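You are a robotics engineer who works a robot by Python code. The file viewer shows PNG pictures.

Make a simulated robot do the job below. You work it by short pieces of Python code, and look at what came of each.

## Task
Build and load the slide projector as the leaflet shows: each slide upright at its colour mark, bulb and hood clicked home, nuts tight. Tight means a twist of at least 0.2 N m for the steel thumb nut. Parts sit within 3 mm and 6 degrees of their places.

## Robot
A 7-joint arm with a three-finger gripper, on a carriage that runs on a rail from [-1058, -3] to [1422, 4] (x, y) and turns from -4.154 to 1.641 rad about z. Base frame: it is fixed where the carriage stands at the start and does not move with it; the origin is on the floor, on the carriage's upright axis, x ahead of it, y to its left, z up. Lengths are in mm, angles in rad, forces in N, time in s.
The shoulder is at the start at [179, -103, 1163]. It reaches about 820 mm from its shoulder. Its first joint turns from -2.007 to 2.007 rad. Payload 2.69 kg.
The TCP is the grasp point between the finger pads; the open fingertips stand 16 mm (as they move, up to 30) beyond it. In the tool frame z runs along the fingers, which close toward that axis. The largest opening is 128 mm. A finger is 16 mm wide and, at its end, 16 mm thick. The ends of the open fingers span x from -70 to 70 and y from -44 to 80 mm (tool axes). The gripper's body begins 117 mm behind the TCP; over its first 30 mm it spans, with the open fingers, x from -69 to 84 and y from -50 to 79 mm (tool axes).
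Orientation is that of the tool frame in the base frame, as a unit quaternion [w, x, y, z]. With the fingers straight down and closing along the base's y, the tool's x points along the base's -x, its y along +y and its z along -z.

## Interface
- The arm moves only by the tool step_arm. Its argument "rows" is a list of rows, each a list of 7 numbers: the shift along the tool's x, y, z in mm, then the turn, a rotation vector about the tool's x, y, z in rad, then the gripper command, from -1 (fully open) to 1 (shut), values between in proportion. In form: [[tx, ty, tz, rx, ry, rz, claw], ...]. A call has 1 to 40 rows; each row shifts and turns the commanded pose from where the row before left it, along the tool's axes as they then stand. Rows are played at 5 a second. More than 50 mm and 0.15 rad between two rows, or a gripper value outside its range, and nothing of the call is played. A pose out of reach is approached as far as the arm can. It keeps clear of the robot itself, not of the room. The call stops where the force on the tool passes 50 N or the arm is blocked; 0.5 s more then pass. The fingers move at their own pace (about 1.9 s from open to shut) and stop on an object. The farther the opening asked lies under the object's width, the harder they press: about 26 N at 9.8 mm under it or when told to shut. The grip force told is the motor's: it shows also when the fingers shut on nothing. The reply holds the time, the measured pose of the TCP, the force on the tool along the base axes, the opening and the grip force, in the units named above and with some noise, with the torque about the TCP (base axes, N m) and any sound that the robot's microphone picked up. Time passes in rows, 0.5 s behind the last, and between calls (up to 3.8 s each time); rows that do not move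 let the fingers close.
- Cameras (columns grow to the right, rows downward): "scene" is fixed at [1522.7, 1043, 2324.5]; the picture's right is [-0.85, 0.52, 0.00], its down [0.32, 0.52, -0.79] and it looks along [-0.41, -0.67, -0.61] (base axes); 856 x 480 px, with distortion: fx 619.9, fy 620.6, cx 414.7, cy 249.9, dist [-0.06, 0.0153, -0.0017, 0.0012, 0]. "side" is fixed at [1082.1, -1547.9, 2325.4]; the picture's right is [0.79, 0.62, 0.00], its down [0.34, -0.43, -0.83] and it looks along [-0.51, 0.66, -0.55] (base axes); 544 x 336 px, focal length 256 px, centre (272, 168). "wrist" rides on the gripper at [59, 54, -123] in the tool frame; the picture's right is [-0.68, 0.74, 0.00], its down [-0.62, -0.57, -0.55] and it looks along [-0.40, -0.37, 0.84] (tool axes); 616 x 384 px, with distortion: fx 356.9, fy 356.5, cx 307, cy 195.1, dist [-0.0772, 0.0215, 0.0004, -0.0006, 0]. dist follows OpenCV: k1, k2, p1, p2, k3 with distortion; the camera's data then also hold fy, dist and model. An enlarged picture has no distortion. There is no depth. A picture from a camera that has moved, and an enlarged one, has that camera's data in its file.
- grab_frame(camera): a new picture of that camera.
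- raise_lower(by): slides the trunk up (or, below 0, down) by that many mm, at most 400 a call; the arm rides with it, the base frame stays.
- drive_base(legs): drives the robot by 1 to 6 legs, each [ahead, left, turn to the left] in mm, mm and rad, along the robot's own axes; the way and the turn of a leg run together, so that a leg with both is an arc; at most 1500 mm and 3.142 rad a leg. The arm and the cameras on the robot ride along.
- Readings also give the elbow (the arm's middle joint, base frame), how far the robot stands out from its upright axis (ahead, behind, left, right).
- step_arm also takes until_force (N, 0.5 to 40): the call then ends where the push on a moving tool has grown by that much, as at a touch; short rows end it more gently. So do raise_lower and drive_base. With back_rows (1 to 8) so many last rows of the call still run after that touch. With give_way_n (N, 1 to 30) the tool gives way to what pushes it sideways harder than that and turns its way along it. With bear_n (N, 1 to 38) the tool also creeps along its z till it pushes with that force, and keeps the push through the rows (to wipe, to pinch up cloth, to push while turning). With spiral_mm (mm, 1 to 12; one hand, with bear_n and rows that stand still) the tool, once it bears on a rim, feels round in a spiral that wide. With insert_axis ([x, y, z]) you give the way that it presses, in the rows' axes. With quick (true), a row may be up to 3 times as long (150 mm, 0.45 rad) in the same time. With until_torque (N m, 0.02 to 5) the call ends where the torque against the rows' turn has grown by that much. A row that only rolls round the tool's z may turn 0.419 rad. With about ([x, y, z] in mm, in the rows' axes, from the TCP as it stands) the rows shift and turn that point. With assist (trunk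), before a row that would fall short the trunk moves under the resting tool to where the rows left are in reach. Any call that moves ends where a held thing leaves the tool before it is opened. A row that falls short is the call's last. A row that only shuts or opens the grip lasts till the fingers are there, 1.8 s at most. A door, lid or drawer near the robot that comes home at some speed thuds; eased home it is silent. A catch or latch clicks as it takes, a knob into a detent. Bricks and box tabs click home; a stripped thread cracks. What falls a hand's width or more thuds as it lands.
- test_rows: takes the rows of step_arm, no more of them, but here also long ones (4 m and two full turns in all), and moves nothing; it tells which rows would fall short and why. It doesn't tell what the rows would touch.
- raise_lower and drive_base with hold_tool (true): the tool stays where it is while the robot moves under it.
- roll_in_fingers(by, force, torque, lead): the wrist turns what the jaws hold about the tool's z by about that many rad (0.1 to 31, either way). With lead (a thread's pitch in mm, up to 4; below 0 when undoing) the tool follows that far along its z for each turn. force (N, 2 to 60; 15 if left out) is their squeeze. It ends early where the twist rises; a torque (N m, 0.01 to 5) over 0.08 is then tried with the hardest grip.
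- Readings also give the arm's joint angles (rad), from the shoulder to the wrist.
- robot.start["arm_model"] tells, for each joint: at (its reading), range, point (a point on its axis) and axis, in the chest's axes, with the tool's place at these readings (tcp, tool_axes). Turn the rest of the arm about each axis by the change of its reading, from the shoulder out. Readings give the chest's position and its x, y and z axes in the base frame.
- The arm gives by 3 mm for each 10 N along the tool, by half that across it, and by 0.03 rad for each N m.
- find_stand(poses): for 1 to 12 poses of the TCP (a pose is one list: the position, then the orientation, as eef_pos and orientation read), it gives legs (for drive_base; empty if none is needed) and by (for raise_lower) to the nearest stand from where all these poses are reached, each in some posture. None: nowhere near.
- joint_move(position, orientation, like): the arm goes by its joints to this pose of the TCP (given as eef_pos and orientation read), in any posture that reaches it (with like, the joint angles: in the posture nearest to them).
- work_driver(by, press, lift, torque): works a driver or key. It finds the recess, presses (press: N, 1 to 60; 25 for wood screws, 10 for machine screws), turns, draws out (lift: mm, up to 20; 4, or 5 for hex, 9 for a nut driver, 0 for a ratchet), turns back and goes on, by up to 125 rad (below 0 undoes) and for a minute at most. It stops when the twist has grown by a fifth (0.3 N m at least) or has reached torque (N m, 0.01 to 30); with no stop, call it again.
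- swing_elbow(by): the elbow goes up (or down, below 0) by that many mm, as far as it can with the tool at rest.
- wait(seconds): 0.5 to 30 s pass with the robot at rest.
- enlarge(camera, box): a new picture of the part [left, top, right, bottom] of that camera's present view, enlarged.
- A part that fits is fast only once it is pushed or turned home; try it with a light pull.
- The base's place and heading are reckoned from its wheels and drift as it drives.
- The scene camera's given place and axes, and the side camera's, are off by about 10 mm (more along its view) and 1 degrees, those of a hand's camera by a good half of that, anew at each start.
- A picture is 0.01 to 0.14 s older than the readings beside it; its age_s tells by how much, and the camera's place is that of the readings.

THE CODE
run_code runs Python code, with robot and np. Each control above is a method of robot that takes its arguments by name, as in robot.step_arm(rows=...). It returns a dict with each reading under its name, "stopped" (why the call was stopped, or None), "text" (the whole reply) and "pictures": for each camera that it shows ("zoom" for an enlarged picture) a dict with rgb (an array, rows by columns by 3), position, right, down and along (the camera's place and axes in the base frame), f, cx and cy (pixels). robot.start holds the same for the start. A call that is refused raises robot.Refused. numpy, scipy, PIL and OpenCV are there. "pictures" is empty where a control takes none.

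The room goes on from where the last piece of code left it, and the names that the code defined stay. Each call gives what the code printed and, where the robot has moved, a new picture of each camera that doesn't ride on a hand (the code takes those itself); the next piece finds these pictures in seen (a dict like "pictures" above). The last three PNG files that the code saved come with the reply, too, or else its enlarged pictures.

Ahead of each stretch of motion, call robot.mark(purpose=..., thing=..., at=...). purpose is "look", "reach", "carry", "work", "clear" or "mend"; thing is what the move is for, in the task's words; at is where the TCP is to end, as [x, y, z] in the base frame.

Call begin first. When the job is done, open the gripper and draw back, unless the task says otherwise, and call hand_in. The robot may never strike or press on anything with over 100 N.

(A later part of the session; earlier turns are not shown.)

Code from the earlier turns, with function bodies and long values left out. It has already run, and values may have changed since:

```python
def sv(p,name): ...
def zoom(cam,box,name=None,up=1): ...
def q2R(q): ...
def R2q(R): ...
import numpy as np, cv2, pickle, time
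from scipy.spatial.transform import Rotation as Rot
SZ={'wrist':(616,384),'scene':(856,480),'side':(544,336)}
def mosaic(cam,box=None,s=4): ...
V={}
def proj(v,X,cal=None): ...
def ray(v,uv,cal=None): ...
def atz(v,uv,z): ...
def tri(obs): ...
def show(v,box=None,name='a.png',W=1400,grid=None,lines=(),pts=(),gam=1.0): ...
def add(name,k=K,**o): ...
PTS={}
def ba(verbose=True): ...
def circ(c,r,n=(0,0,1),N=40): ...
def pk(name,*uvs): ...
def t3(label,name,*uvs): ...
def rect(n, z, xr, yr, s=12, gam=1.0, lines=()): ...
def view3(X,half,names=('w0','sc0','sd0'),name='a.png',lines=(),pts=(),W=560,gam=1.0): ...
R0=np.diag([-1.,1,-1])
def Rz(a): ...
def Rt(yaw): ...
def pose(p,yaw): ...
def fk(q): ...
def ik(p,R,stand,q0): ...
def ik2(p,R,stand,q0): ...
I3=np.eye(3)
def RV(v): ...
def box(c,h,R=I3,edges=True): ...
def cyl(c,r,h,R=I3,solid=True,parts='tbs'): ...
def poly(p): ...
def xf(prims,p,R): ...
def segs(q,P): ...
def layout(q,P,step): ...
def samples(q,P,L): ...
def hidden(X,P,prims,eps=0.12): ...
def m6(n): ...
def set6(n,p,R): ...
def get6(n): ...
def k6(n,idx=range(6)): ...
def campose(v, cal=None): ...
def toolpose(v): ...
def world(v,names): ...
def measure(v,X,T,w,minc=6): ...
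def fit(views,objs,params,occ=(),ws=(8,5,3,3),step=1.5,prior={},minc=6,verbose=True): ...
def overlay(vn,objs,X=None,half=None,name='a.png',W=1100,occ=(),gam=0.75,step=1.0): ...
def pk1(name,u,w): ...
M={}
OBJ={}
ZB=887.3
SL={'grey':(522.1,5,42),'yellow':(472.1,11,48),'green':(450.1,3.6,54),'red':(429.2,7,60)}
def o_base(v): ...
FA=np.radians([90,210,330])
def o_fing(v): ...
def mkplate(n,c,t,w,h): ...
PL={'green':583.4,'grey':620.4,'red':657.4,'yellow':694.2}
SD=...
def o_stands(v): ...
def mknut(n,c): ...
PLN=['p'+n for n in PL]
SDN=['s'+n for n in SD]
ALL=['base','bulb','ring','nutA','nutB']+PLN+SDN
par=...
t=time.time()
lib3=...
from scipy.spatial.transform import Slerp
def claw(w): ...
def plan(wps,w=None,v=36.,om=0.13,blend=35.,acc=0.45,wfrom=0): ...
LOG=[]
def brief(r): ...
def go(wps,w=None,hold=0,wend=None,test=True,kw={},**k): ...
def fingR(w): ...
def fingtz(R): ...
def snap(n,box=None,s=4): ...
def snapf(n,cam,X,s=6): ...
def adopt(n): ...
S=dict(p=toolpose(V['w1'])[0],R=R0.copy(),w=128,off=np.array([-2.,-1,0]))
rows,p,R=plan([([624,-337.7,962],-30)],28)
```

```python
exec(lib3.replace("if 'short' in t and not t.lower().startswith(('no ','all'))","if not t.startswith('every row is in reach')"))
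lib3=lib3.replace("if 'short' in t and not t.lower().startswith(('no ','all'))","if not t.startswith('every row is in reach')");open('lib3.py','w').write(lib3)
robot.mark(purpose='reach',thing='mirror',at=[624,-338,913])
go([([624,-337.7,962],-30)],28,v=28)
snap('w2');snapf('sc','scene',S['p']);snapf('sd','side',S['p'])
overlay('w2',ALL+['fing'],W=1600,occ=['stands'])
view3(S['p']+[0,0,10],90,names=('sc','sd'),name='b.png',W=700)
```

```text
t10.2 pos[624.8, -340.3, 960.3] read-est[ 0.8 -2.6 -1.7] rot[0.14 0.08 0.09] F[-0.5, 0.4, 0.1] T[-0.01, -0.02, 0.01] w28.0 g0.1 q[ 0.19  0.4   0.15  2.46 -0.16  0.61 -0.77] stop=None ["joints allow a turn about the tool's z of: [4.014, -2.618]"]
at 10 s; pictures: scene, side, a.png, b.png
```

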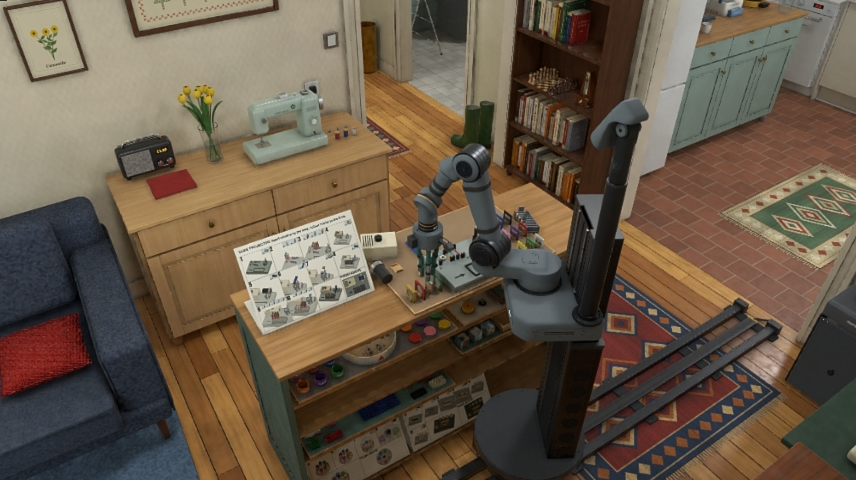

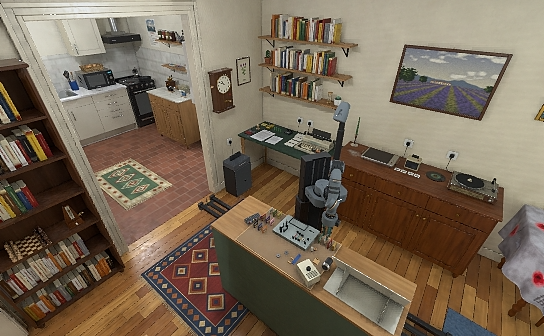

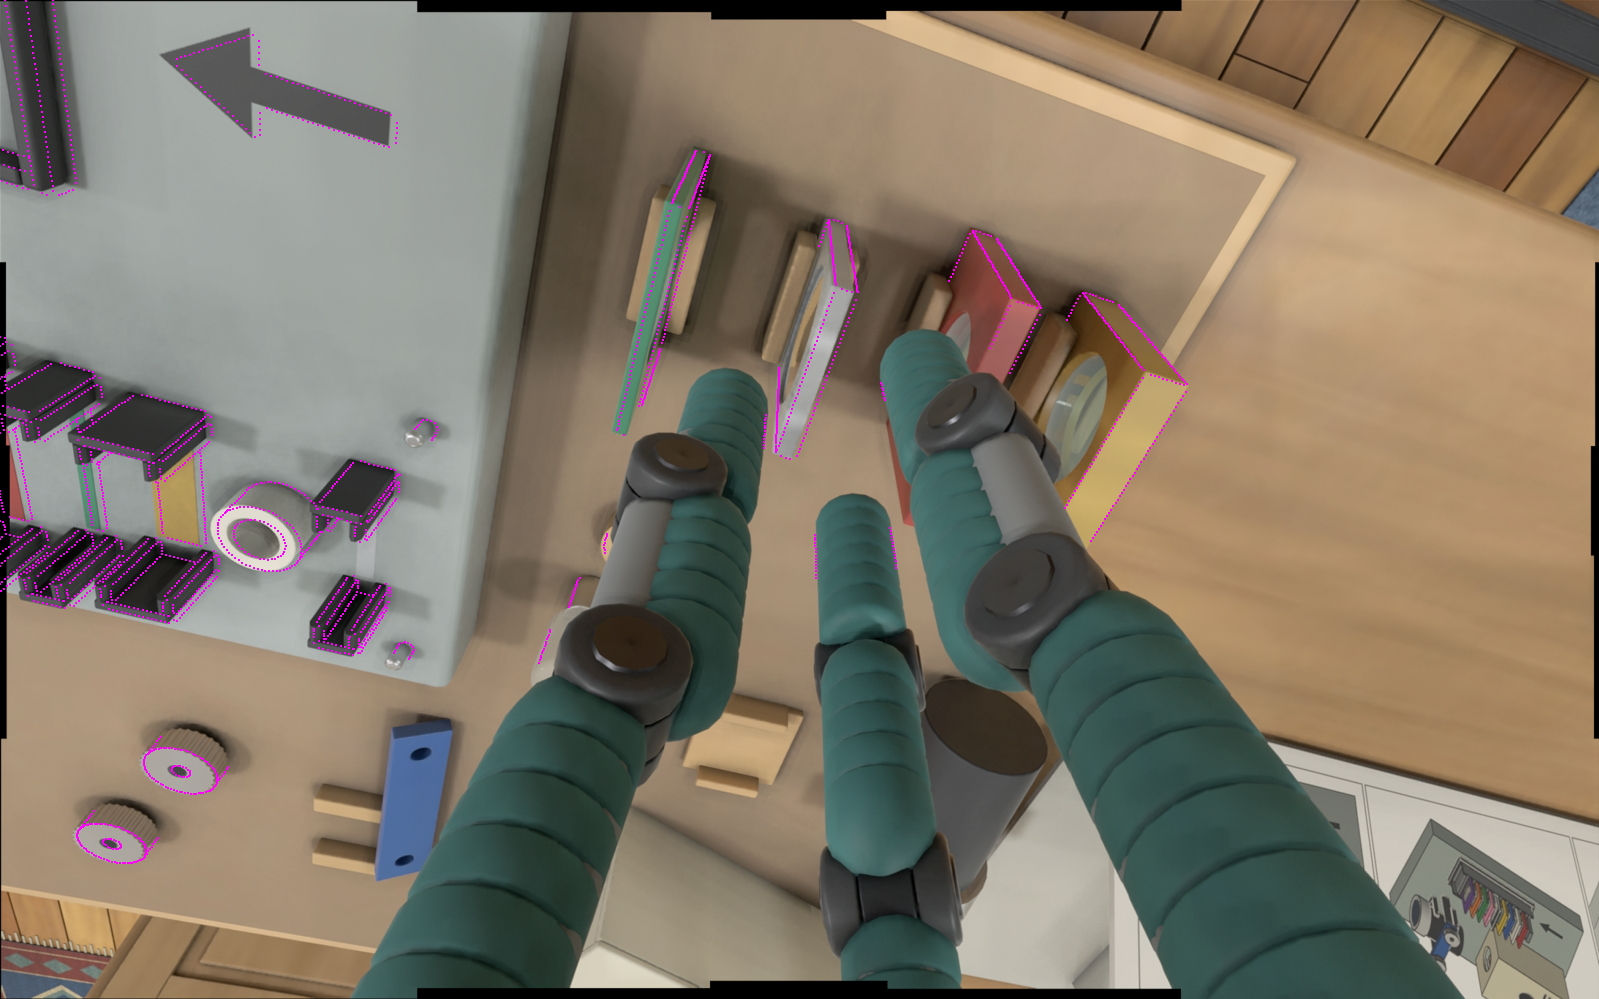

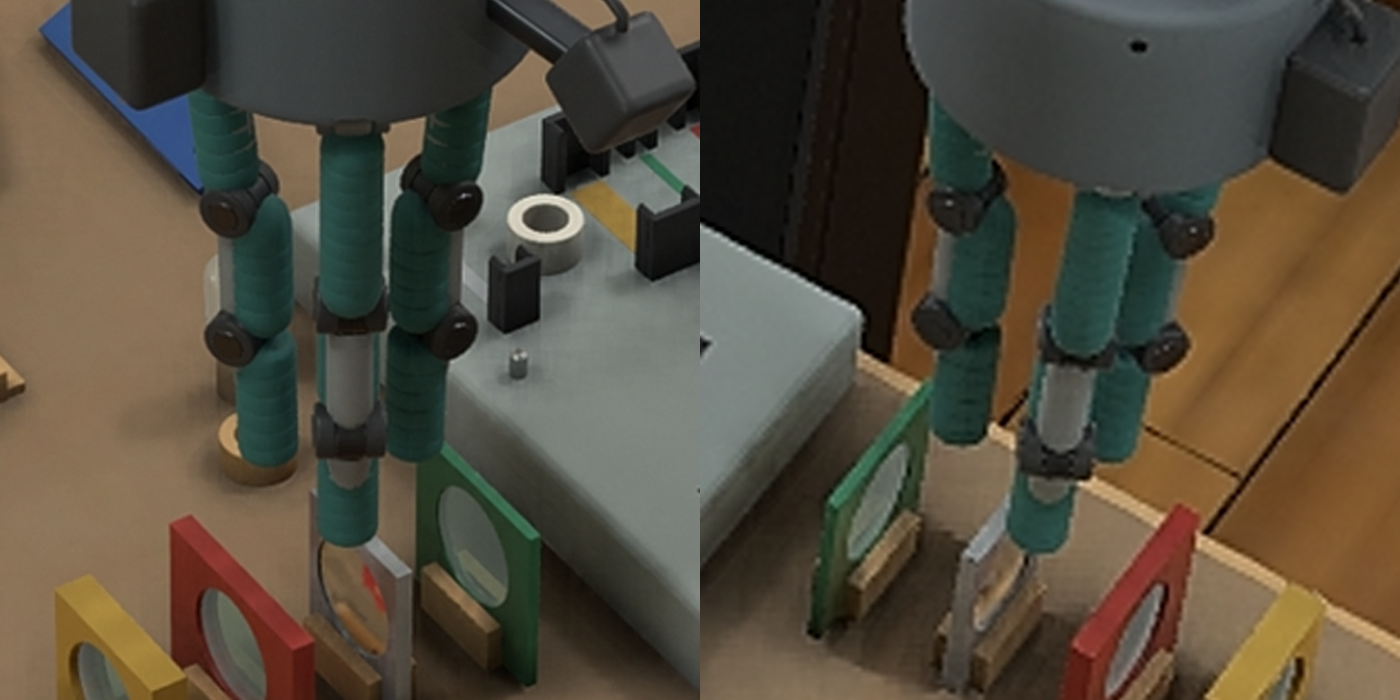

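```python
def o_fing(v):
    if v['cam']!='wrist':
        if 'link' not in v: return []
        v=V[v['link']]
    n=v['name'];L=[]
    for i,a in enumerate(FA):
        Rr=M[n+'_R']+M.get(f'{n}_dR{i}',0);tz=M[n+'_tz'];e=np.array([np.cos(a),np.sin(a),0]);tg=np.array([-e[1],e[0],0])
        Rf=RV(tg*M.get(f'{n}_f{i}ang',0));tip=Rr*e+[0,0,tz];dn=Rf[:,2]
        L.append(cyl(tip-dn*26,M['fr'],24,Rf,parts='s'))
        L.append(cyl(tip-dn*1.0,M['ftr'],0.3,Rf,parts='t'))
        L.append(cyl(tip-dn*78+e*0.5,8.6,50,Rf,parts=''))
        for zz in(32,68): L.append(cyl(tip-dn*zz+e*5-tg*10,8.5,20,np.c_[e,np.cross(tg,e),tg],parts=''))
        b=35*e+[0,0,-100];k=tip-dn*70+e*2;d=k-b;ln=np.linalg.norm(d);d/=ln
        L.append(cyl(b,10.5,ln,np.c_[tg,np.cross(d,tg),d],parts=''))
    return xf(L,*toolpose(v))
OBJ['fing']=o_fing;M['ftr']=7.2
for n in('w0','w1'): M[n+'_R']=72.;M[n+'_tz']=16.
V['sc0']['link']='w0';V['sd0']['link']='w0'
for a,b in(('sc','sc_2'),('sd','sd_2')): V[b]=V.pop(a);V[b]['name']=b;V[b]['link']='w2'
fit(['w2'],ALL,k6('w2'),occ=['fing','stands'],ws=(20,12,8,5,3))
par=k6('w0')+k6('w1')+k6('w2')+k6('scene')+k6('side')+k6('he')+['gh','sockx','sockh','postx','posty','posth','frx','fry','frh','arx','ary','ftr','fr','w2_tz','w2_R']
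par+=[a+n for a in('sx_','st_','sw_') for n in SL]
for n in ['bulb','ring','nutA','nutB']+SDN: par+=k6(n,range(3))
for n in PLN: par+=k6(n,range(3))+[n+'_t',n+'_w',n+'_h']
fit(['w0','w1','w2','sc0','sd0','sc_2','sd_2'],ALL+['fing'],par,occ=['stands'],ws=(8,5,3),step=2.5,prior={**{f'{c}.{i}':30 for c in('scene','side') for i in range(3)},'bulb.2':0.5})
overlay('w2',ALL+['fing'],X=[620,-338,915],half=50,occ=['stands'])
```

```text
{'w2': '1664/1960 med 0.57'}
w2.0=1.32(0.04) w2.1=-0.73(0.04) w2.2=-1.36(0.06) w2.3=-0.10(0.02) w2.4=0.08(0.03) w2.5=-0.03(0.01)
{'w0': '2463/2692 med 0.29', 'w1': '653/736 med 0.29', 'w2': '1056/1237 med 0.45', 'sc0': '2851/3237 med 0.18', 'sd0': '2928/3250 med 0.19', 'sc_2': '1147/2020 med 0.21', 'sd_2': '1931/2157 med 0.15'}
w0.0=-0.65(0.26) w0.1=2.28(0.23) w0.2=-0.16(0.44) w0.3=-0.28(0.19) w0.4=-0.20(0.15) w0.5=-0.11(0.07) w1.0=2.01(0.39) w1.1=0.89(0.34) w1.2=-1.69(0.52) w1.3=-0.46(0.21) w1.4=-0.32(0.18) w1.5=-0.08(0.07) w2.0=1.23(0.19) w2.1=-0.77(0.14) w2.2=-2.92(0.45) w2.3=-0.22(0.18) w2.4=-0.10(0.17) w2.5=-0.04(0.07) scene.0=-3.92(1.59) scene.1=6.31(1.93) scene.2=7.51(1.57) scene.3=0.16(0.05) scene.4=0.14(0.04) scene.5=0.94(0.03) side.0=-3.68(2.57) side.1=-5.00(2.73) side.2=-2.30(1.11) side.3=-0.12(0.08) side.4=0.15(0.07) side.5=-0.22(0.05) he.0=66.22(0.40) he.1=50.58(0.49) he.2=-124.30(0.61) he.3=-16.72(0.21) he.4=-38.40(0.22) he.5=127.37(0.06) gh=21.68(0.07) sockx=498.35(0.15) sockh=11.91(0.09) postx=324.08(0.16) posty=-431.08(0.10) posth=52.46(0.37) frx=384.15(0.16) fry=-320.91(0.08) frh=7.08(0.10) arx=477.03(0.18) ary=-320.87(0.08) ftr=7.26(0.25) fr=7.86(0.03) w2_tz=29.59(0.25) w2_R=22.01(0.08) sx_grey=522.41(0.15) sx_yellow=472.36(0.15) sx_green=450.36(0.15) sx_red=429.28(0.15) st_grey=5.53(0.08) st_yellow=11.42(0.09) st_green=3.90(0.09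) st_red=7.22(0.13) sw_grey=42.29(0.10) sw_yellow=48.28(0.09) sw_green=54.23(0.10) sw_red=60.29(0.15) bulb.0=583.47(0.20) bulb.1=-456.10(0.23) bulb.2=856.77(0.40) ring.0=594.50(0.17) ring.1=-428.05(0.13) ring.2=857.13(0.20) nutA.0=454.35(0.18) nutA.1=-578.35(0.19) nutA.2=870.35(0.19) nutB.0=425.32(0.20) nutB.1=-633.47(0.25) nutB.2=870.45(0.23) sorange.0=208.75(0.20) sorange.1=-518.51(0.31) sorange.2=881.84(0.35) sblue.0=165.59(0.23) sblue.1=-518.75(0.32) sblue.2=881.54(0.38) sblack.0=122.36(0.29) sblack.1=-519.29(0.34) sblack.2=880.96(0.50) spink.0=208.73(0.20) spink.1=-423.32(0.25) spink.2=881.60(0.33) spurple.0=165.51(0.23) spurple.1=-423.26(0.30) spurple.2=881.45(0.40) sred.0=122.52(0.43) sred.1=-423.62(0.43) sred.2=881.53(0.50) syellow.0=208.74(0.42) syellow.1=-328.03(0.43) syellow.2=881.62(0.51) sgreen.0=165.62(0.43) sgreen.1=-328.16(0.42) sgreen.2=881.50(0.51) swhite.0=122.59(0.49) swhite.1=-328.16(0.47) swhite.2=881.43(0.54) pgreen.0=583.41(0.16) pgreen.1=-337.81(0.10) pgreen.2=883.09(0.29) pgreen_t=3.57(0.07) pgreen_w=53.65(0.16) pgreen_h=51.71(0.54) pgrey.0=620.45(0.17) pgrey.1=-337.83(0.12) pgrey.2=883.12(0.44) pgrey_t=4.86(0.08) pgrey_w=41.91(0.18) pgrey_h=51.75(0.84) pred.0=657.54(0.18) pred.1=-337.79(0.12) pred.2=883.05(0.24) pred_t=6.81(0.09) pred_w=59.67(0.13) pred_h=51.64(0.39) pyellow.0=694.54(0.19) pyellow.1=-337.76(0.14) pyellow.2=883.10(0.30) pyellow_t=10.80(0.09) pyellow_w=47.70(0.15) pyellow_h=51.68(0.50)
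at 10 s; pictures: a.png
```

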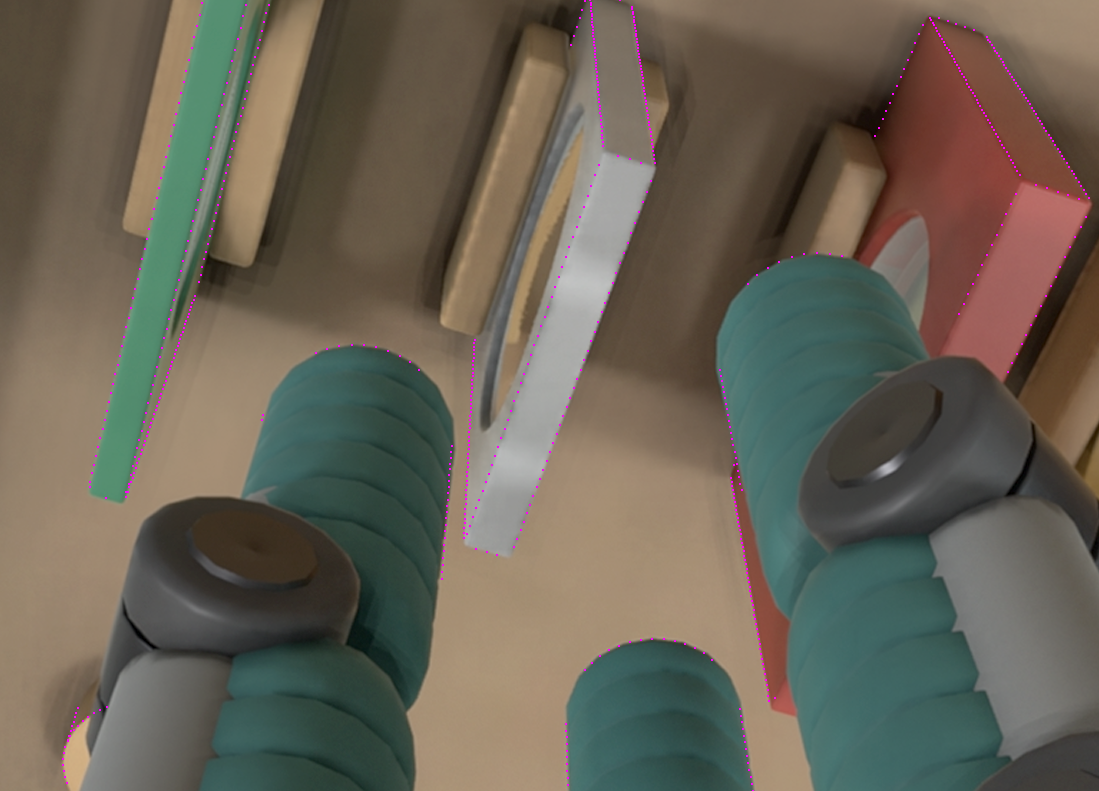

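```python
def fingtz(R): return 30-(74-np.sqrt(74**2-(R-29)**2))
adopt('w2')
go([([623.95,-337.8,935],None),([623.95,-337.8,917.5],None)],v=22,hold=3,wend=5,test=False)
snap('w3',[200,60,460,300])
fit(['w3'],['pgreen','pred','pyellow','base'],k6('w3'),occ=['fing','stands','pgrey'],ws=(12,8,5,3),prior={'w3.3':0.004,'w3.4':0.004,'w3.5':0.004})
fit(['w3'],['pgrey','fing'],k6('pgrey')+['w3_dR0','w3_dR1','w3_dR2','w3_tz'],occ=['stands','pred'],ws=(12,8,5,3))
overlay('w3',ALL+['fing'],X=[620,-338,905],half=50,occ=['stands'])
```

```text
tool at [ 625.23 -338.47  959.08] rot err [-0.22 -0.1  -0.04]
t12.4 pos[623.0, -337.3, 916.7] read-est[-0.95  0.5  -0.8 ] rot[0.17 0.19 0.09] F[-0.1, -0.1, 0.4] T[0.0, 0.0, -0.02] w10.9 g13.1 q[ 0.17  0.43  0.31  2.52 -0.09  0.36 -0.71] stop=None ['mean force: [-0.11, -0.03, 0.1]', "joints allow a turn about the tool's z of: [4.014, -2.443]"]
{'w3': '377/412 med 0.31'}
w3.0=0.01(0.03) w3.1=1.39(0.08) w3.2=-0.91(0.07) w3.3=-0.12(0.12) w3.4=0.00(0.06) w3.5=0.01(0.05)
{'w3': '109/129 med 0.24'}
pgrey.0=620.59(0.51) pgrey.1=-337.81(0.86) pgrey.2=883.57(2.51) pgrey.3=-0.02(0.49) pgrey.4=-0.19(0.25) pgrey.5=0.16(0.36) w3_dR0=-0.04(0.36) w3_dR1=0.17(0.34) w3_dR2=-0.00(0.08) w3_tz=28.03(0.29)
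at 12 s; pictures: scene, side, a.png
```

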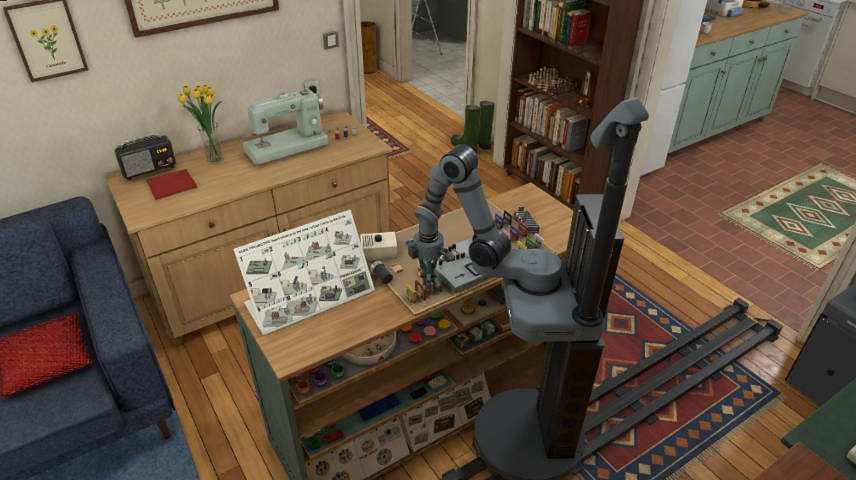

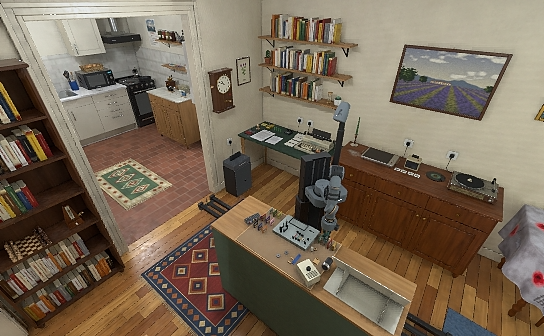

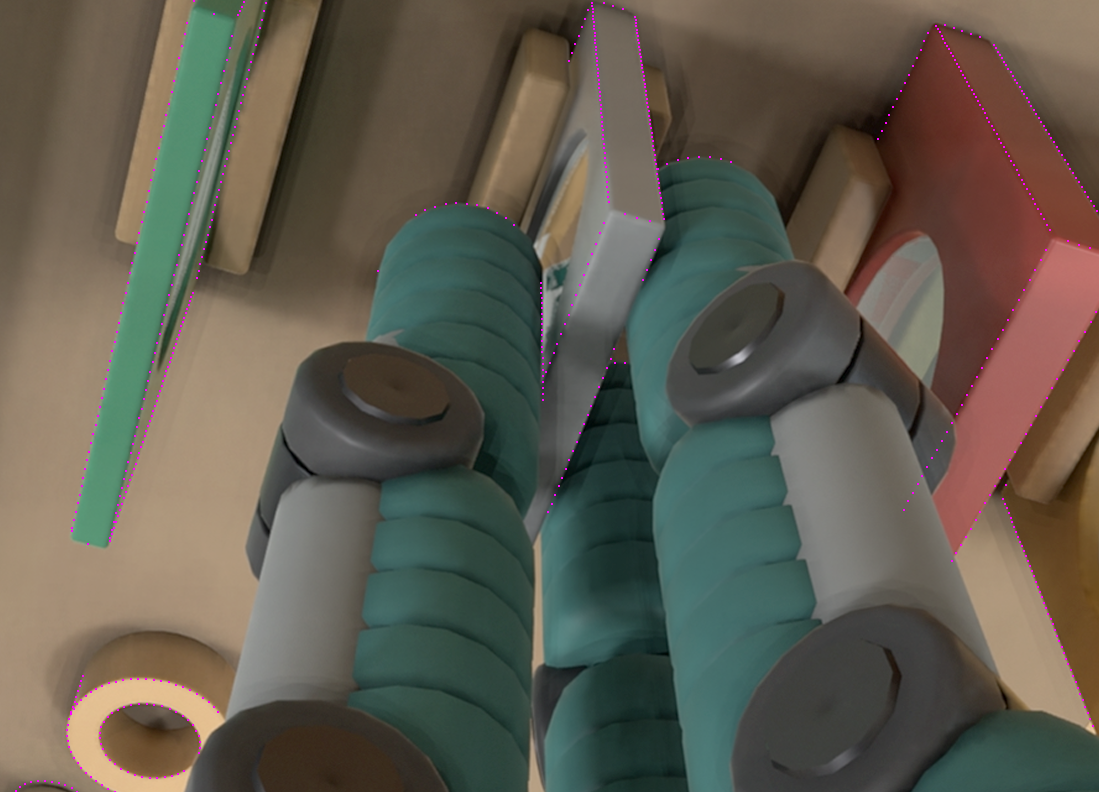

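```python
M['pgrey.2']=883.2
H={}
def hold(n,vn):
    p,R=toolpose(V[vn]);q,Q=get6(n);H['n']=n;H['p']=R.T@(q-p);H['R']=R.T@Q;print('held at',H['p'])
def place(vn):
    p,R=toolpose(V[vn]);set6(H['n'],p+R@H['p'],R@H['R'])
def locate(vn,objs,occ,ws=(20,12,8,5,3),**k):
    pr={f'{vn}.{i}':0.005 for i in(3,4,5)}
    for w in (ws[:2],ws[2:]):
        if H: place(vn)
        fit([vn],objs,k6(vn),occ=occ,ws=w,prior=pr,verbose=(w==ws[2:]),**k)
    if H: place(vn)
adopt('w3');hold('pgrey','w3')
tgt=np.array([M['sx_grey'],-431,ZB+26])-S['R']@H['p'];print(tgt)
robot.mark(purpose='carry',thing='mirror',at=list(tgt))
p=S['p'].copy()
go([([p[0],p[1],992],None),([tgt[0],tgt[1],992],None),(tgt+[0,0,27],None)],v=30,blend=[20,14],test=False)
snap('w4',[130,40,490,300])
locate('w4',['base','ring','nutA'],['fing','pgrey','bulb'])
fit(['w4'],['pgrey'],k6('pgrey'),occ=['fing'],ws=(8,5,3),prior={'pgrey.0':.5,'pgrey.1':.5,'pgrey.2':.5,'pgrey.3':.01,'pgrey.4':.01,'pgrey.5':.01})
overlay('w4',ALL+['fing'],X=[522,-431,915],half=50)
```

```text
tool at [ 623.96 -336.41  916.59] rot err [-0.12  0.    0.01]
held at [ 2.26 -2.84 33.39]
[ 525.79 -429.67  946.69]
t14.6 pos[523.4, -432.5, 975.9] read-est[-2.39 -2.83  2.21] rot[0.   0.   0.09] F[-0.9, 0.1, -0.3] T[0.0, 0.01, 0.0] w10.9 g13.1 q[ 0.51  0.39  0.22  2.26 -0.2   0.77 -1.12] stop=None ["joints allow a turn about the tool's z of: [4.363, -2.094]"]
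{'w4': '1085/1205 med 0.67'}
w4.0=-0.75(0.07) w4.1=-0.61(0.07) w4.2=1.81(0.08) w4.3=-0.26(0.04) w4.4=-0.19(0.04) w4.5=-0.07(0.02)
{'w4': '95/113 med 0.37'}
pgrey.0=521.83(0.11) pgrey.1=-431.97(0.22) pgrey.2=942.14(0.46) pgrey.3=-0.16(0.28) pgrey.4=-0.30(0.13) pgrey.5=0.03(0.26)
at 15 s; pictures: scene, side, a.png
```

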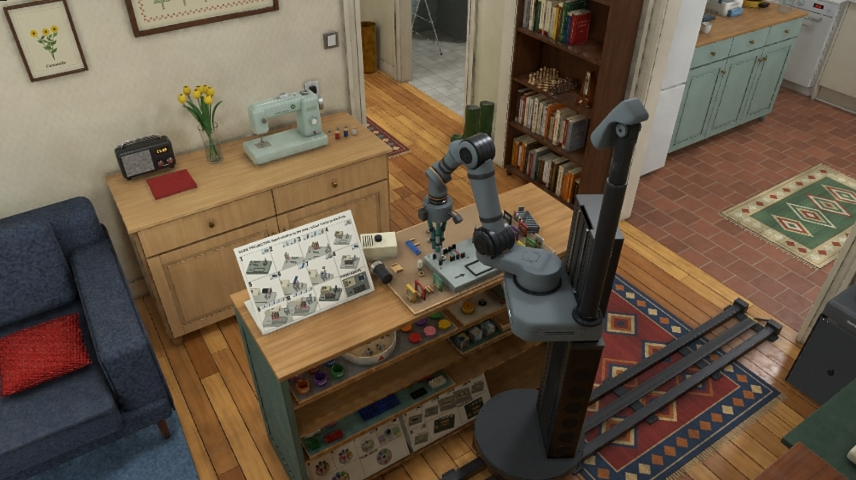

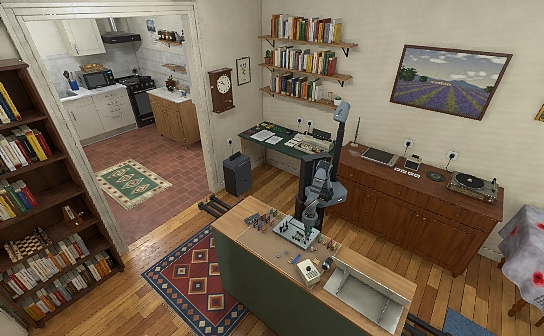

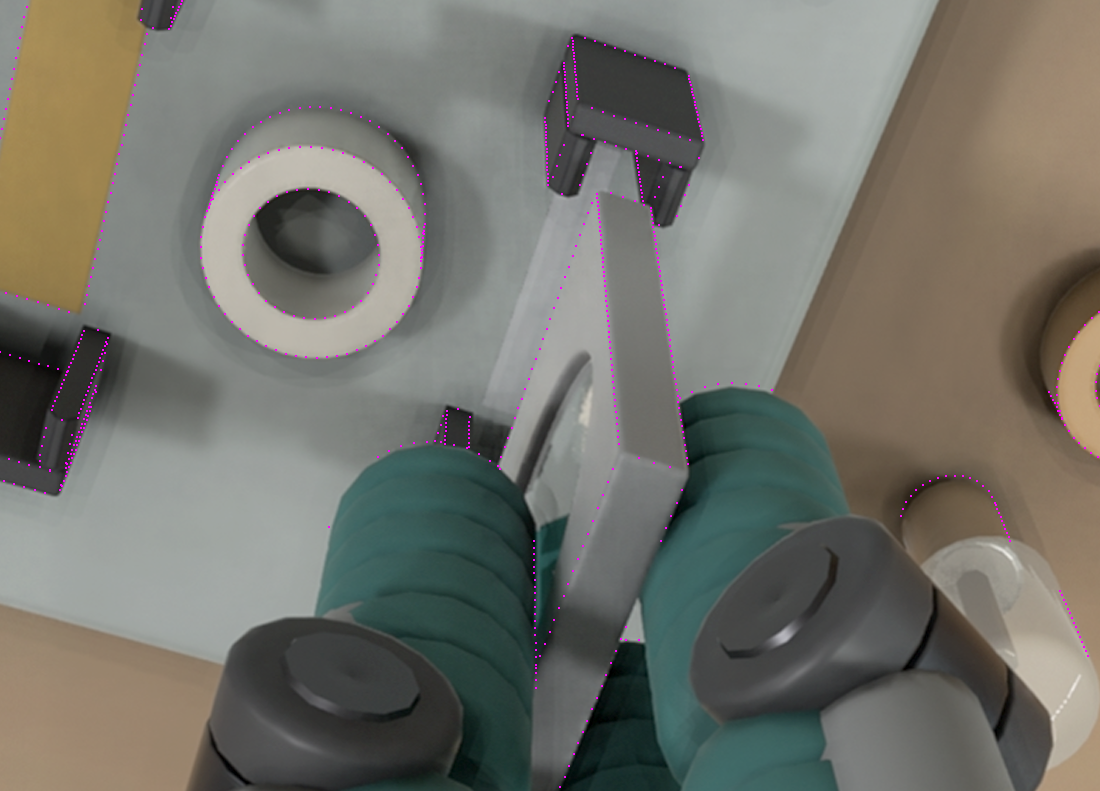

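```python
def low(n,h=None):
    q,Q=get6(n);return q-Q[:,2]*(M[n+'_h']/2 if h is None else h)
adopt('w4');hold('pgrey','w4')
d=np.array([M['sx_grey'],-431,ZB+23.5])-low('pgrey');print(d)
go([(S['p']+d,None)],test=False)
snap('w5',[200,40,420,230])
locate('w5',['base'],['fing','pgrey','bulb'],ws=(14,10,6,4,3))
PP=lambda n:{n+'.0':.5,n+'.1':.5,n+'.2':.3,n+'.3':.01,n+'.4':.01,n+'.5':.01}
fit(['w5'],['pgrey'],k6('pgrey'),occ=['fing'],ws=(8,5,3),prior=PP('pgrey'));print(low('pgrey'))
```

```text
tool at [ 525.04 -430.28  975.5 ] rot err [-0.26 -0.19 -0.07]
held at [ 2.1  -3.   33.36]
[ 0.45  1.04 -5.46]
t15.2 pos[523.6, -432.7, 970.9] read-est[-1.89 -3.47  0.86] rot[-0.11  0.03  0.09] F[-0.2, -0.3, 0.2] T[-0.01, 0.0, 0.01] w10.9 g13.1 q[ 0.51  0.39  0.23  2.27 -0.19  0.74 -1.11] stop=None ["joints allow a turn about the tool's z of: [4.363, -2.094]"]
{'w5': '566/633 med 0.71'}
w5.0=-1.28(0.18) w5.1=-1.39(0.19) w5.2=0.73(0.18) w5.3=-0.41(0.15) w5.4=-0.52(0.14) w5.5=-0.06(0.06)
{'w5': '96/113 med 0.38'}
pgrey.0=521.21(0.09) pgrey.1=-432.40(0.17) pgrey.2=937.38(0.29) pgrey.3=-0.28(0.26) pgrey.4=-0.67(0.13) pgrey.5=-0.01(0.25)
[ 521.51 -432.53  911.51]
at 15 s; pictures: scene, side, 140_zoom.png, 141_zoom.png, 142_zoom.png
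```

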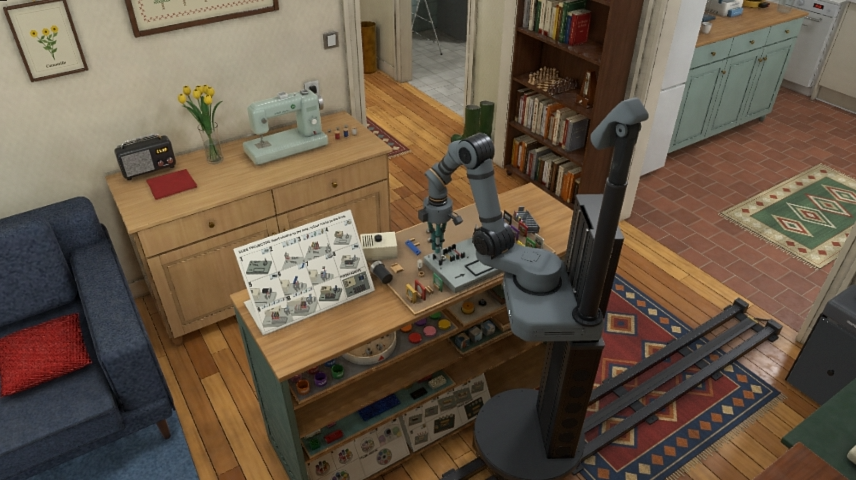

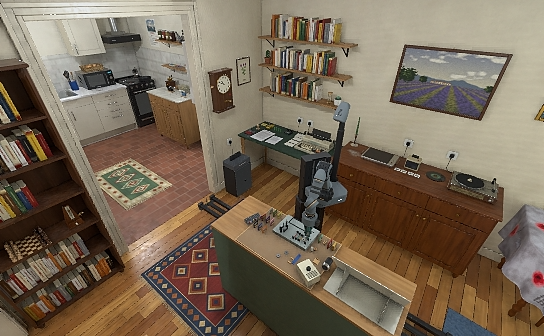

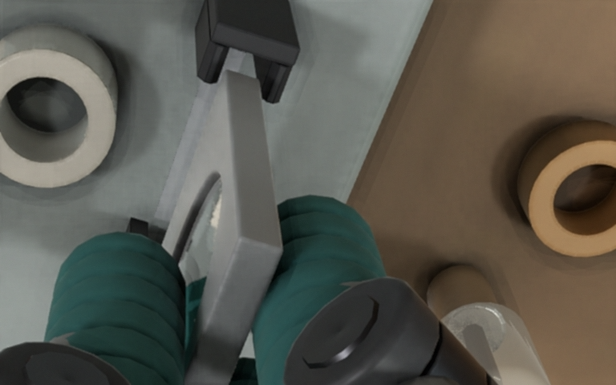

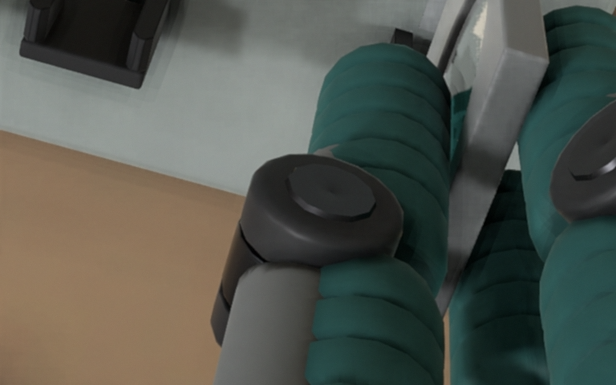

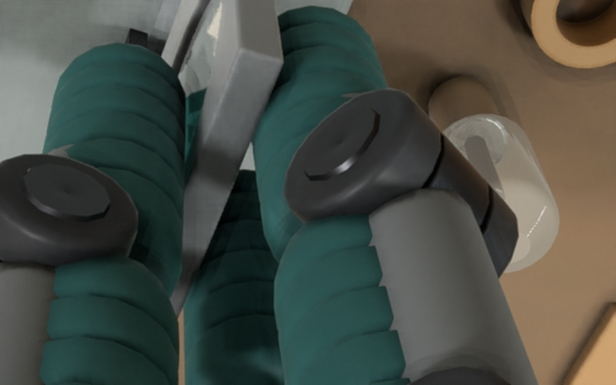

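```python
def pc(n): 
    return S['p']
adopt('w5');hold('pgrey','w5')
d=np.array([M['sx_grey'],-431,ZB+23.0])-low('pgrey');print(d)
go([(S['p']+d,None)],test=False)
print(S['last']['text'])
snap('w6',[60,20,500,260])
locate('w6',['base','ring'],['fing','pgrey','bulb'],ws=(14,10,6,4,3))
fit(['w6'],['pgrey'],k6('pgrey'),occ=['fing'],ws=(8,5,3),prior=PP('pgrey'));print(low('pgrey'))
overlay('w6',['base','pgrey'],X=[522,-418,912],half=22,W=700,occ=['fing'])
for l in LOG: print(l[2]['joint angles'],l[2]['chest position'],l[2]['robot x, y, heading'],l[2]['trunk travel left (down, up)'])
```

```text
tool at [ 524.21 -430.62  970.77] rot err [-0.41 -0.52 -0.06]
held at [ 2.09 -2.99 33.37]
[ 0.9   1.53 -1.21]
t15.6 pos[524.2, -430.1, 968.9] read-est[-0.91 -1.01 -0.66] rot[-0.11  0.03  0.09] F[-0.1, 0.2, -1.0] T[0.03, -0.04, 0.02] w10.9 g12.5 q[ 0.5   0.39  0.23  2.28 -0.19  0.73 -1.11] stop=None ["joints allow a turn about the tool's z of: [4.363, -2.094]"]
time: 15.6
eef_pos: [524.2, -430.1, 968.9]
orientation: [0.0, 0.258, 0.966, -0.001]
force: [-0.1, 0.2, -1.0]
ft_torque: [0.03, -0.04, 0.02]
grip_width: 10.9
grip_force: 12.5
joint angles: [0.503, 0.394, 0.232, 2.281, -0.188, 0.731, -1.108]
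elbow: [500.5, -267.4, 1417.1]
joints allow a turn about the tool's z of: [4.363, -2.094]
trunk travel left (down, up): [-760.0, 230.0]
robot x, y, heading: [357.2, 0.2, -0.546]
stands out: [1149.0, 1454.0, 766.0, 951.0]
chest position: [360.8, -0.4, 1144.5]
chest axes: [[0.8554, -0.518, -0.0002], [0.518, 0.8554, 0.0], [0.0001, -0.0001, 1.0]]
{'w6': '1103/1240 med 0.61'}
w6.0=0.74(0.06) w6.1=0.64(0.12) w6.2=-1.10(0.07) w6.3=-0.24(0.09) w6.4=-0.12(0.04) w6.5=-0.08(0.03)
{'w6': '97/113 med 0.28'}
pgrey.0=522.63(0.10) pgrey.1=-430.14(0.18) pgrey.2=935.09(0.29) pgrey.3=-0.13(0.28) pgrey.4=-0.31(0.14) pgrey.5=-0.02(0.26)
[ 522.77 -430.2   909.21]
[0.188, 0.4, 0.154, 2.463, -0.157, 0.613, -0.768] [360.7, -0.3, 1144.6] [357.2, 0.2, -0.546] [-760.0, 230.0]
[0.173, 0.426, 0.307, 2.525, -0.093, 0.363, -0.714] [360.7, -0.3, 1144.6] [357.2, 0.2, -0.546] [-760.0, 230.0]
[0.51, 0.389, 0.218, 2.26, -0.199, 0.773, -1.122] [360.9, -0.3, 1144.6] [357.2, 0.2, -0.546] [-760.0, 230.0]
[0.506, 0.393, 0.23, 2.271, -0.192, 0.744, -1.115] [360.8, -0.6, 1144.6] [357.2, 0.2, -0.546] [-760.0, 230.0]
[0.503, 0.394, 0.232, 2.281, -0.188, 0.731, -1.108] [360.8, -0.4, 1144.5] [357.2, 0.2, -0.546] [-760.0, 230.0]
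at 16 s; pictures: scene, side, a.png
```

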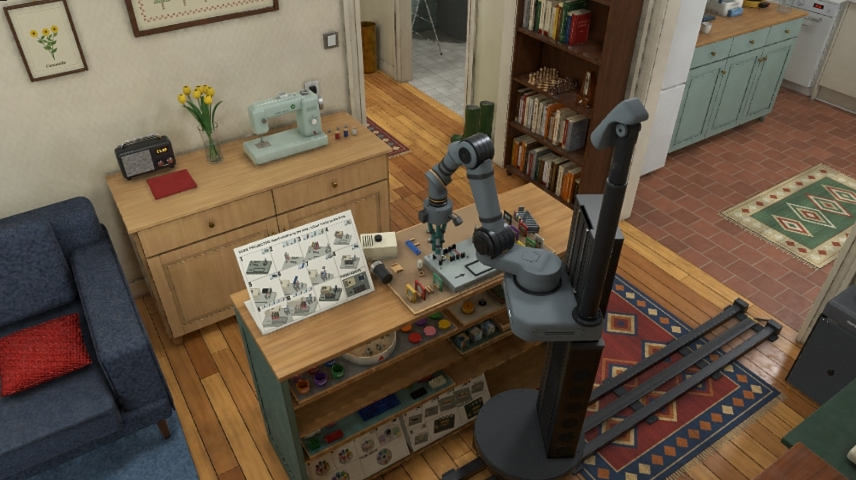

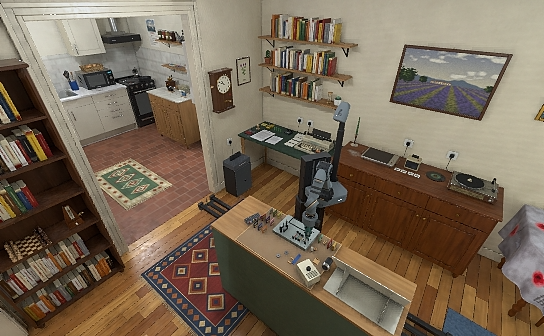

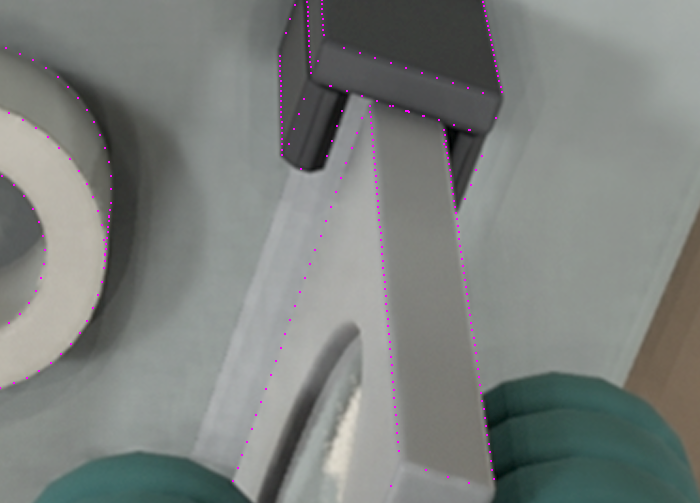

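```python
adopt('w6');hold('pgrey','w6')
S['off']=np.array([-1.2,-1.5,0.5])
d=np.array([M['sx_grey'],-431,ZB])-low('pgrey');print(d)
p=S['p'].copy()
go([(p+[d[0],d[1],-0.8],None),(p+d+[0,0,-2],None)],v=[3,5],blend=0.5,test=False,kw=dict(until_force=5))
snap('w7',[60,20,500,260])
locate('w7',['base','ring'],['fing','pgrey','bulb'],ws=(14,10,6,4,3))
fit(['w7'],['pgrey'],k6('pgrey'),occ=['fing','base'],ws=(8,5,3),prior=PP('pgrey'));print(low('pgrey'))
overlay('w7',['base','pgrey'],X=[522,-418,912],half=35,W=700,occ=['fing'])
```

```text
tool at [ 525.85 -428.45  968.46] rot err [-0.24 -0.12 -0.08]
held at [ 2.07 -2.99 33.37]
[ -0.36  -0.8  -21.91]
t17.7 pos[524.9, -430.5, 947.0] read-est[-1.2 -1.5  0.5] rot[-0.11  0.03  0.09] F[-0.6, 0.3, 1.4] T[0.01, 0.01, 0.02] w10.9 g13.4 q[ 0.5   0.41  0.3   2.31 -0.16  0.62 -1.08] stop=stopped in row 7: the force on the tool changed by as much as was asked; the commanded pose now lies on the row's line, as far along as the tool got ["joints allow a turn about the tool's z of: [4.363, -2.094]", "stopped in row 7: the force on the tool changed by as much as was asked; the commanded pose now lies on the row's line, as far along as the tool got"]
{'w7': '1059/1236 med 0.63'}
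w7.0=-0.92(0.04) w7.1=-0.28(0.08) w7.2=0.32(0.06) w7.3=-0.27(0.08) w7.4=-0.14(0.04) w7.5=-0.09(0.03)
{'w7': '67/79 med 0.26'}
pgrey.0=521.99(0.09) pgrey.1=-430.98(0.25) pgrey.2=913.44(0.29) pgrey.3=-0.17(0.41) pgrey.4=-0.30(0.15) pgrey.5=-0.02(0.30)
[ 522.12 -431.05  887.56]
at 18 s; pictures: scene, side, a.png
```

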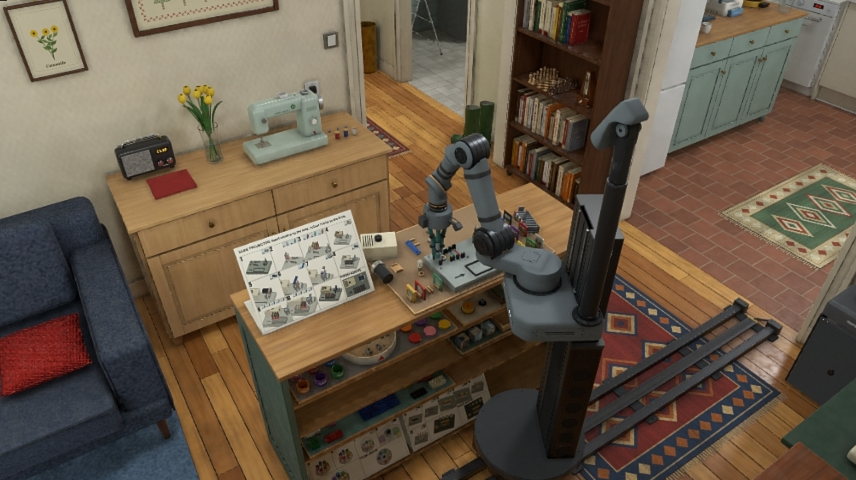

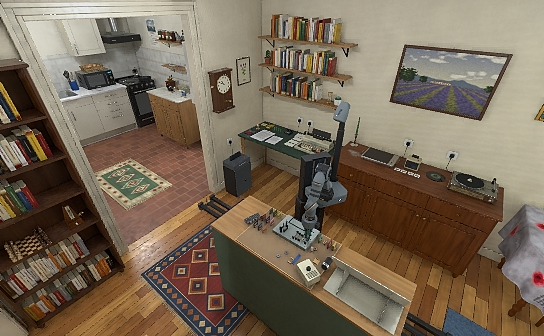

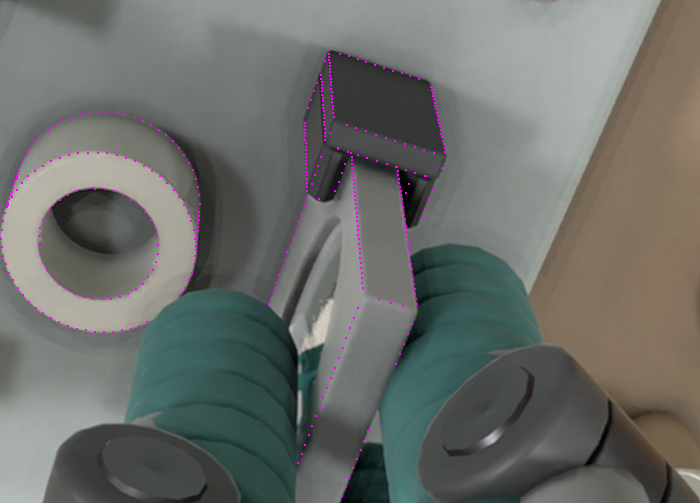

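```python
adopt('w7');H.clear()
robot.mark(purpose='clear',thing='mirror',at=[S['p'][0],S['p'][1],980])
go([],hold=2,wend=26)
robot.mark(purpose='reach',thing='bulb',at=[583.5,-456.1,914])
p=S['p'].copy()
go([([p[0],p[1],990],None),([583.5,-456.1,990],None),([583.5,-456.1,945],None)],w=33,wfrom=35,v=28,blend=[16,25],test=False)
snap('w8',[0,0,560,330])
locate('w8',['base','ring','nutA','nutB','pgreen','pred'],['fing','pgrey','bulb','stands'])
fit(['w8'],['pgrey'],k6('pgrey'),occ=['fing','base'],ws=(8,5,3),prior=PP('pgrey'))
fit(['w0','w1','w4','w8','sc0','sd0'],['bulb'],k6('bulb',[0,1])+['bulbr','bulbfr'],occ=['fing','base','ring'],ws=(8,5,3))
overlay('w8',['base','pgrey','bulb','ring'],X=[570,-450,890],half=65,W=900,occ=['fing'])
```

```text
tool at [ 525.18 -429.28  946.82] rot err [-0.27 -0.14 -0.09]
t18.4 pos[524.8, -430.5, 947.0] read-est[-0.38 -1.22  0.18] rot[-0.11  0.03  0.09] F[0.5, 0.2, 0.5] T[-0.02, 0.0, -0.03] w25.6 g0.1 q[ 0.5   0.41  0.3   2.31 -0.16  0.62 -1.08] stop=None ['mean force: [0.12, -0.05, 0.2]', "joints allow a turn about the tool's z of: [4.363, -2.094]"]
t20.2 pos[583.7, -458.1, 945.5] read-est[ 0.2 -2.   0.5] rot[ 0.    0.   -0.02] F[0.6, -0.9, 0.5] T[-0.02, 0.0, -0.02] w32.5 g0.1 q[ 0.42  0.34  0.41  2.12 -0.19  0.72 -0.97] stop=None ["joints allow a turn about the tool's z of: [4.189, -2.269]"]
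{'w8': '957/1075 med 0.77'}
w8.0=0.47(0.05) w8.1=-0.95(0.03) w8.2=0.23(0.07) w8.3=-0.36(0.02) w8.4=-0.14(0.03) w8.5=-0.03(0.01)
{'w8': '129/147 med 0.38'}
pgrey.0=522.13(0.06) pgrey.1=-431.05(0.11) pgrey.2=913.28(0.27) pgrey.3=-0.08(0.24) pgrey.4=-0.10(0.08) pgrey.5=-0.12(0.12)
{'w0': '43/50 med 0.26', 'w1': '31/43 med 0.63', 'w4': '19/27 med 0.53', 'w8': '38/42 med 0.44', 'sc0': '46/49 med 0.29', 'sd0': '48/48 med 0.26'}
bulb.0=583.52(0.08) bulb.1=-456.06(0.13) bulbr=8.96(0.07) bulbfr=5.88(0.11)
at 20 s; pictures: scene, side, a.png
```

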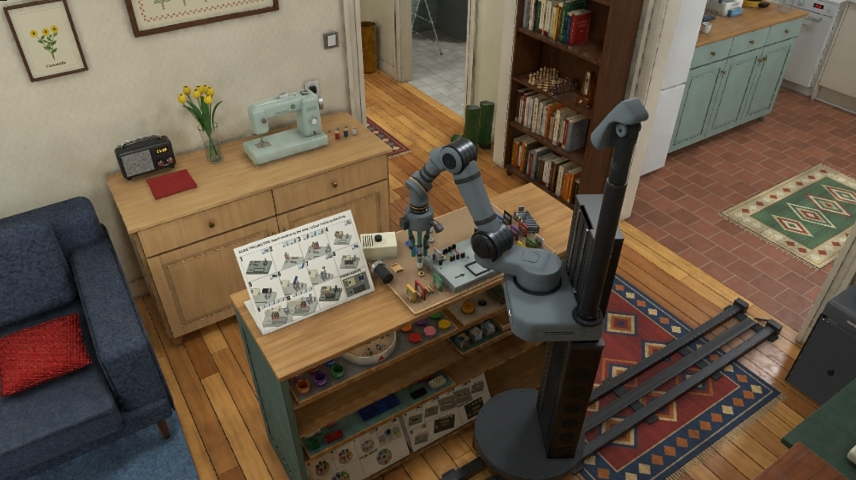

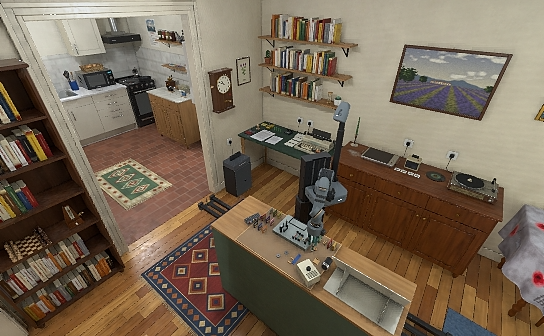

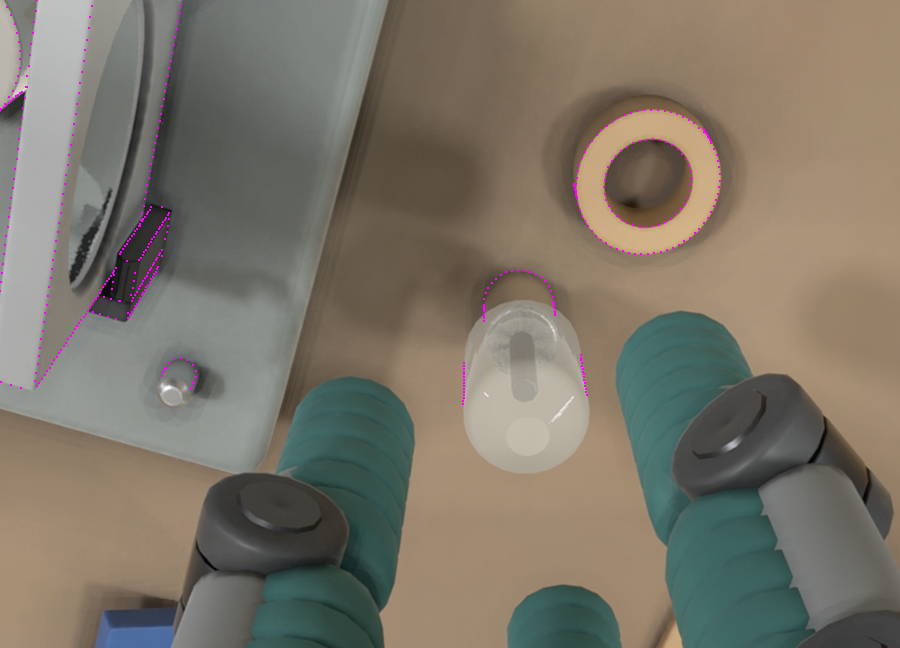

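```python
adopt('w8')
go([([583.52,-456.06,930],None),([583.52,-456.06,913.5],None)],v=18,hold=3,wend=11,test=False)
snap('w9',[130,40,490,300])
locate('w9',['base','ring','pgrey','pgreen'],['fing','bulb','stands'],ws=(14,10,6,4,3))
M['bulb.2']=857.3
BP={'bulb.0':1,'bulb.1':1,'bulb.2':.1,'bulb.3':.02,'bulb.4':.02,'bulb.5':1e-4}
fit(['w9'],['bulb'],k6('bulb'),occ=['fing'],ws=(8,5,3),prior=BP)
hold('bulb','w9')
overlay('w9',['base','pgrey','bulb','ring','fing'],X=[583,-456,885],half=35,W=800)
```

```text
tool at [ 583.97 -457.05  945.23] rot err [-0.36 -0.14 -0.03]
t22.5 pos[582.4, -456.3, 913.7] read-est[-1.12 -0.24  0.2 ] rot[ 0.    0.   -0.02] F[-1.4, 0.2, 0.1] T[0.0, -0.03, 0.02] w17.7 g16.0 q[ 0.41  0.36  0.49  2.15 -0.15  0.57 -0.93] stop=None ['mean force: [-0.07, 0.04, 0.25]', "joints allow a turn about the tool's z of: [4.189, -2.269]"]
{'w9': '292/362 med 0.54'}
w9.0=0.27(0.04) w9.1=0.44(0.06) w9.2=-0.67(0.12) w9.3=-0.39(0.07) w9.4=-0.10(0.06) w9.5=-0.08(0.05)
{'w9': '23/23 med 0.52'}
bulb.0=583.63(0.13) bulb.1=-456.58(0.18) bulb.2=857.30(0.10) bulb.3=0.04(1.13) bulb.4=-0.08(1.04) bulb.5=0.00(0.01)
held at [-0.07 -0.64 55.53]
at 23 s; pictures: scene, side, a.png
```

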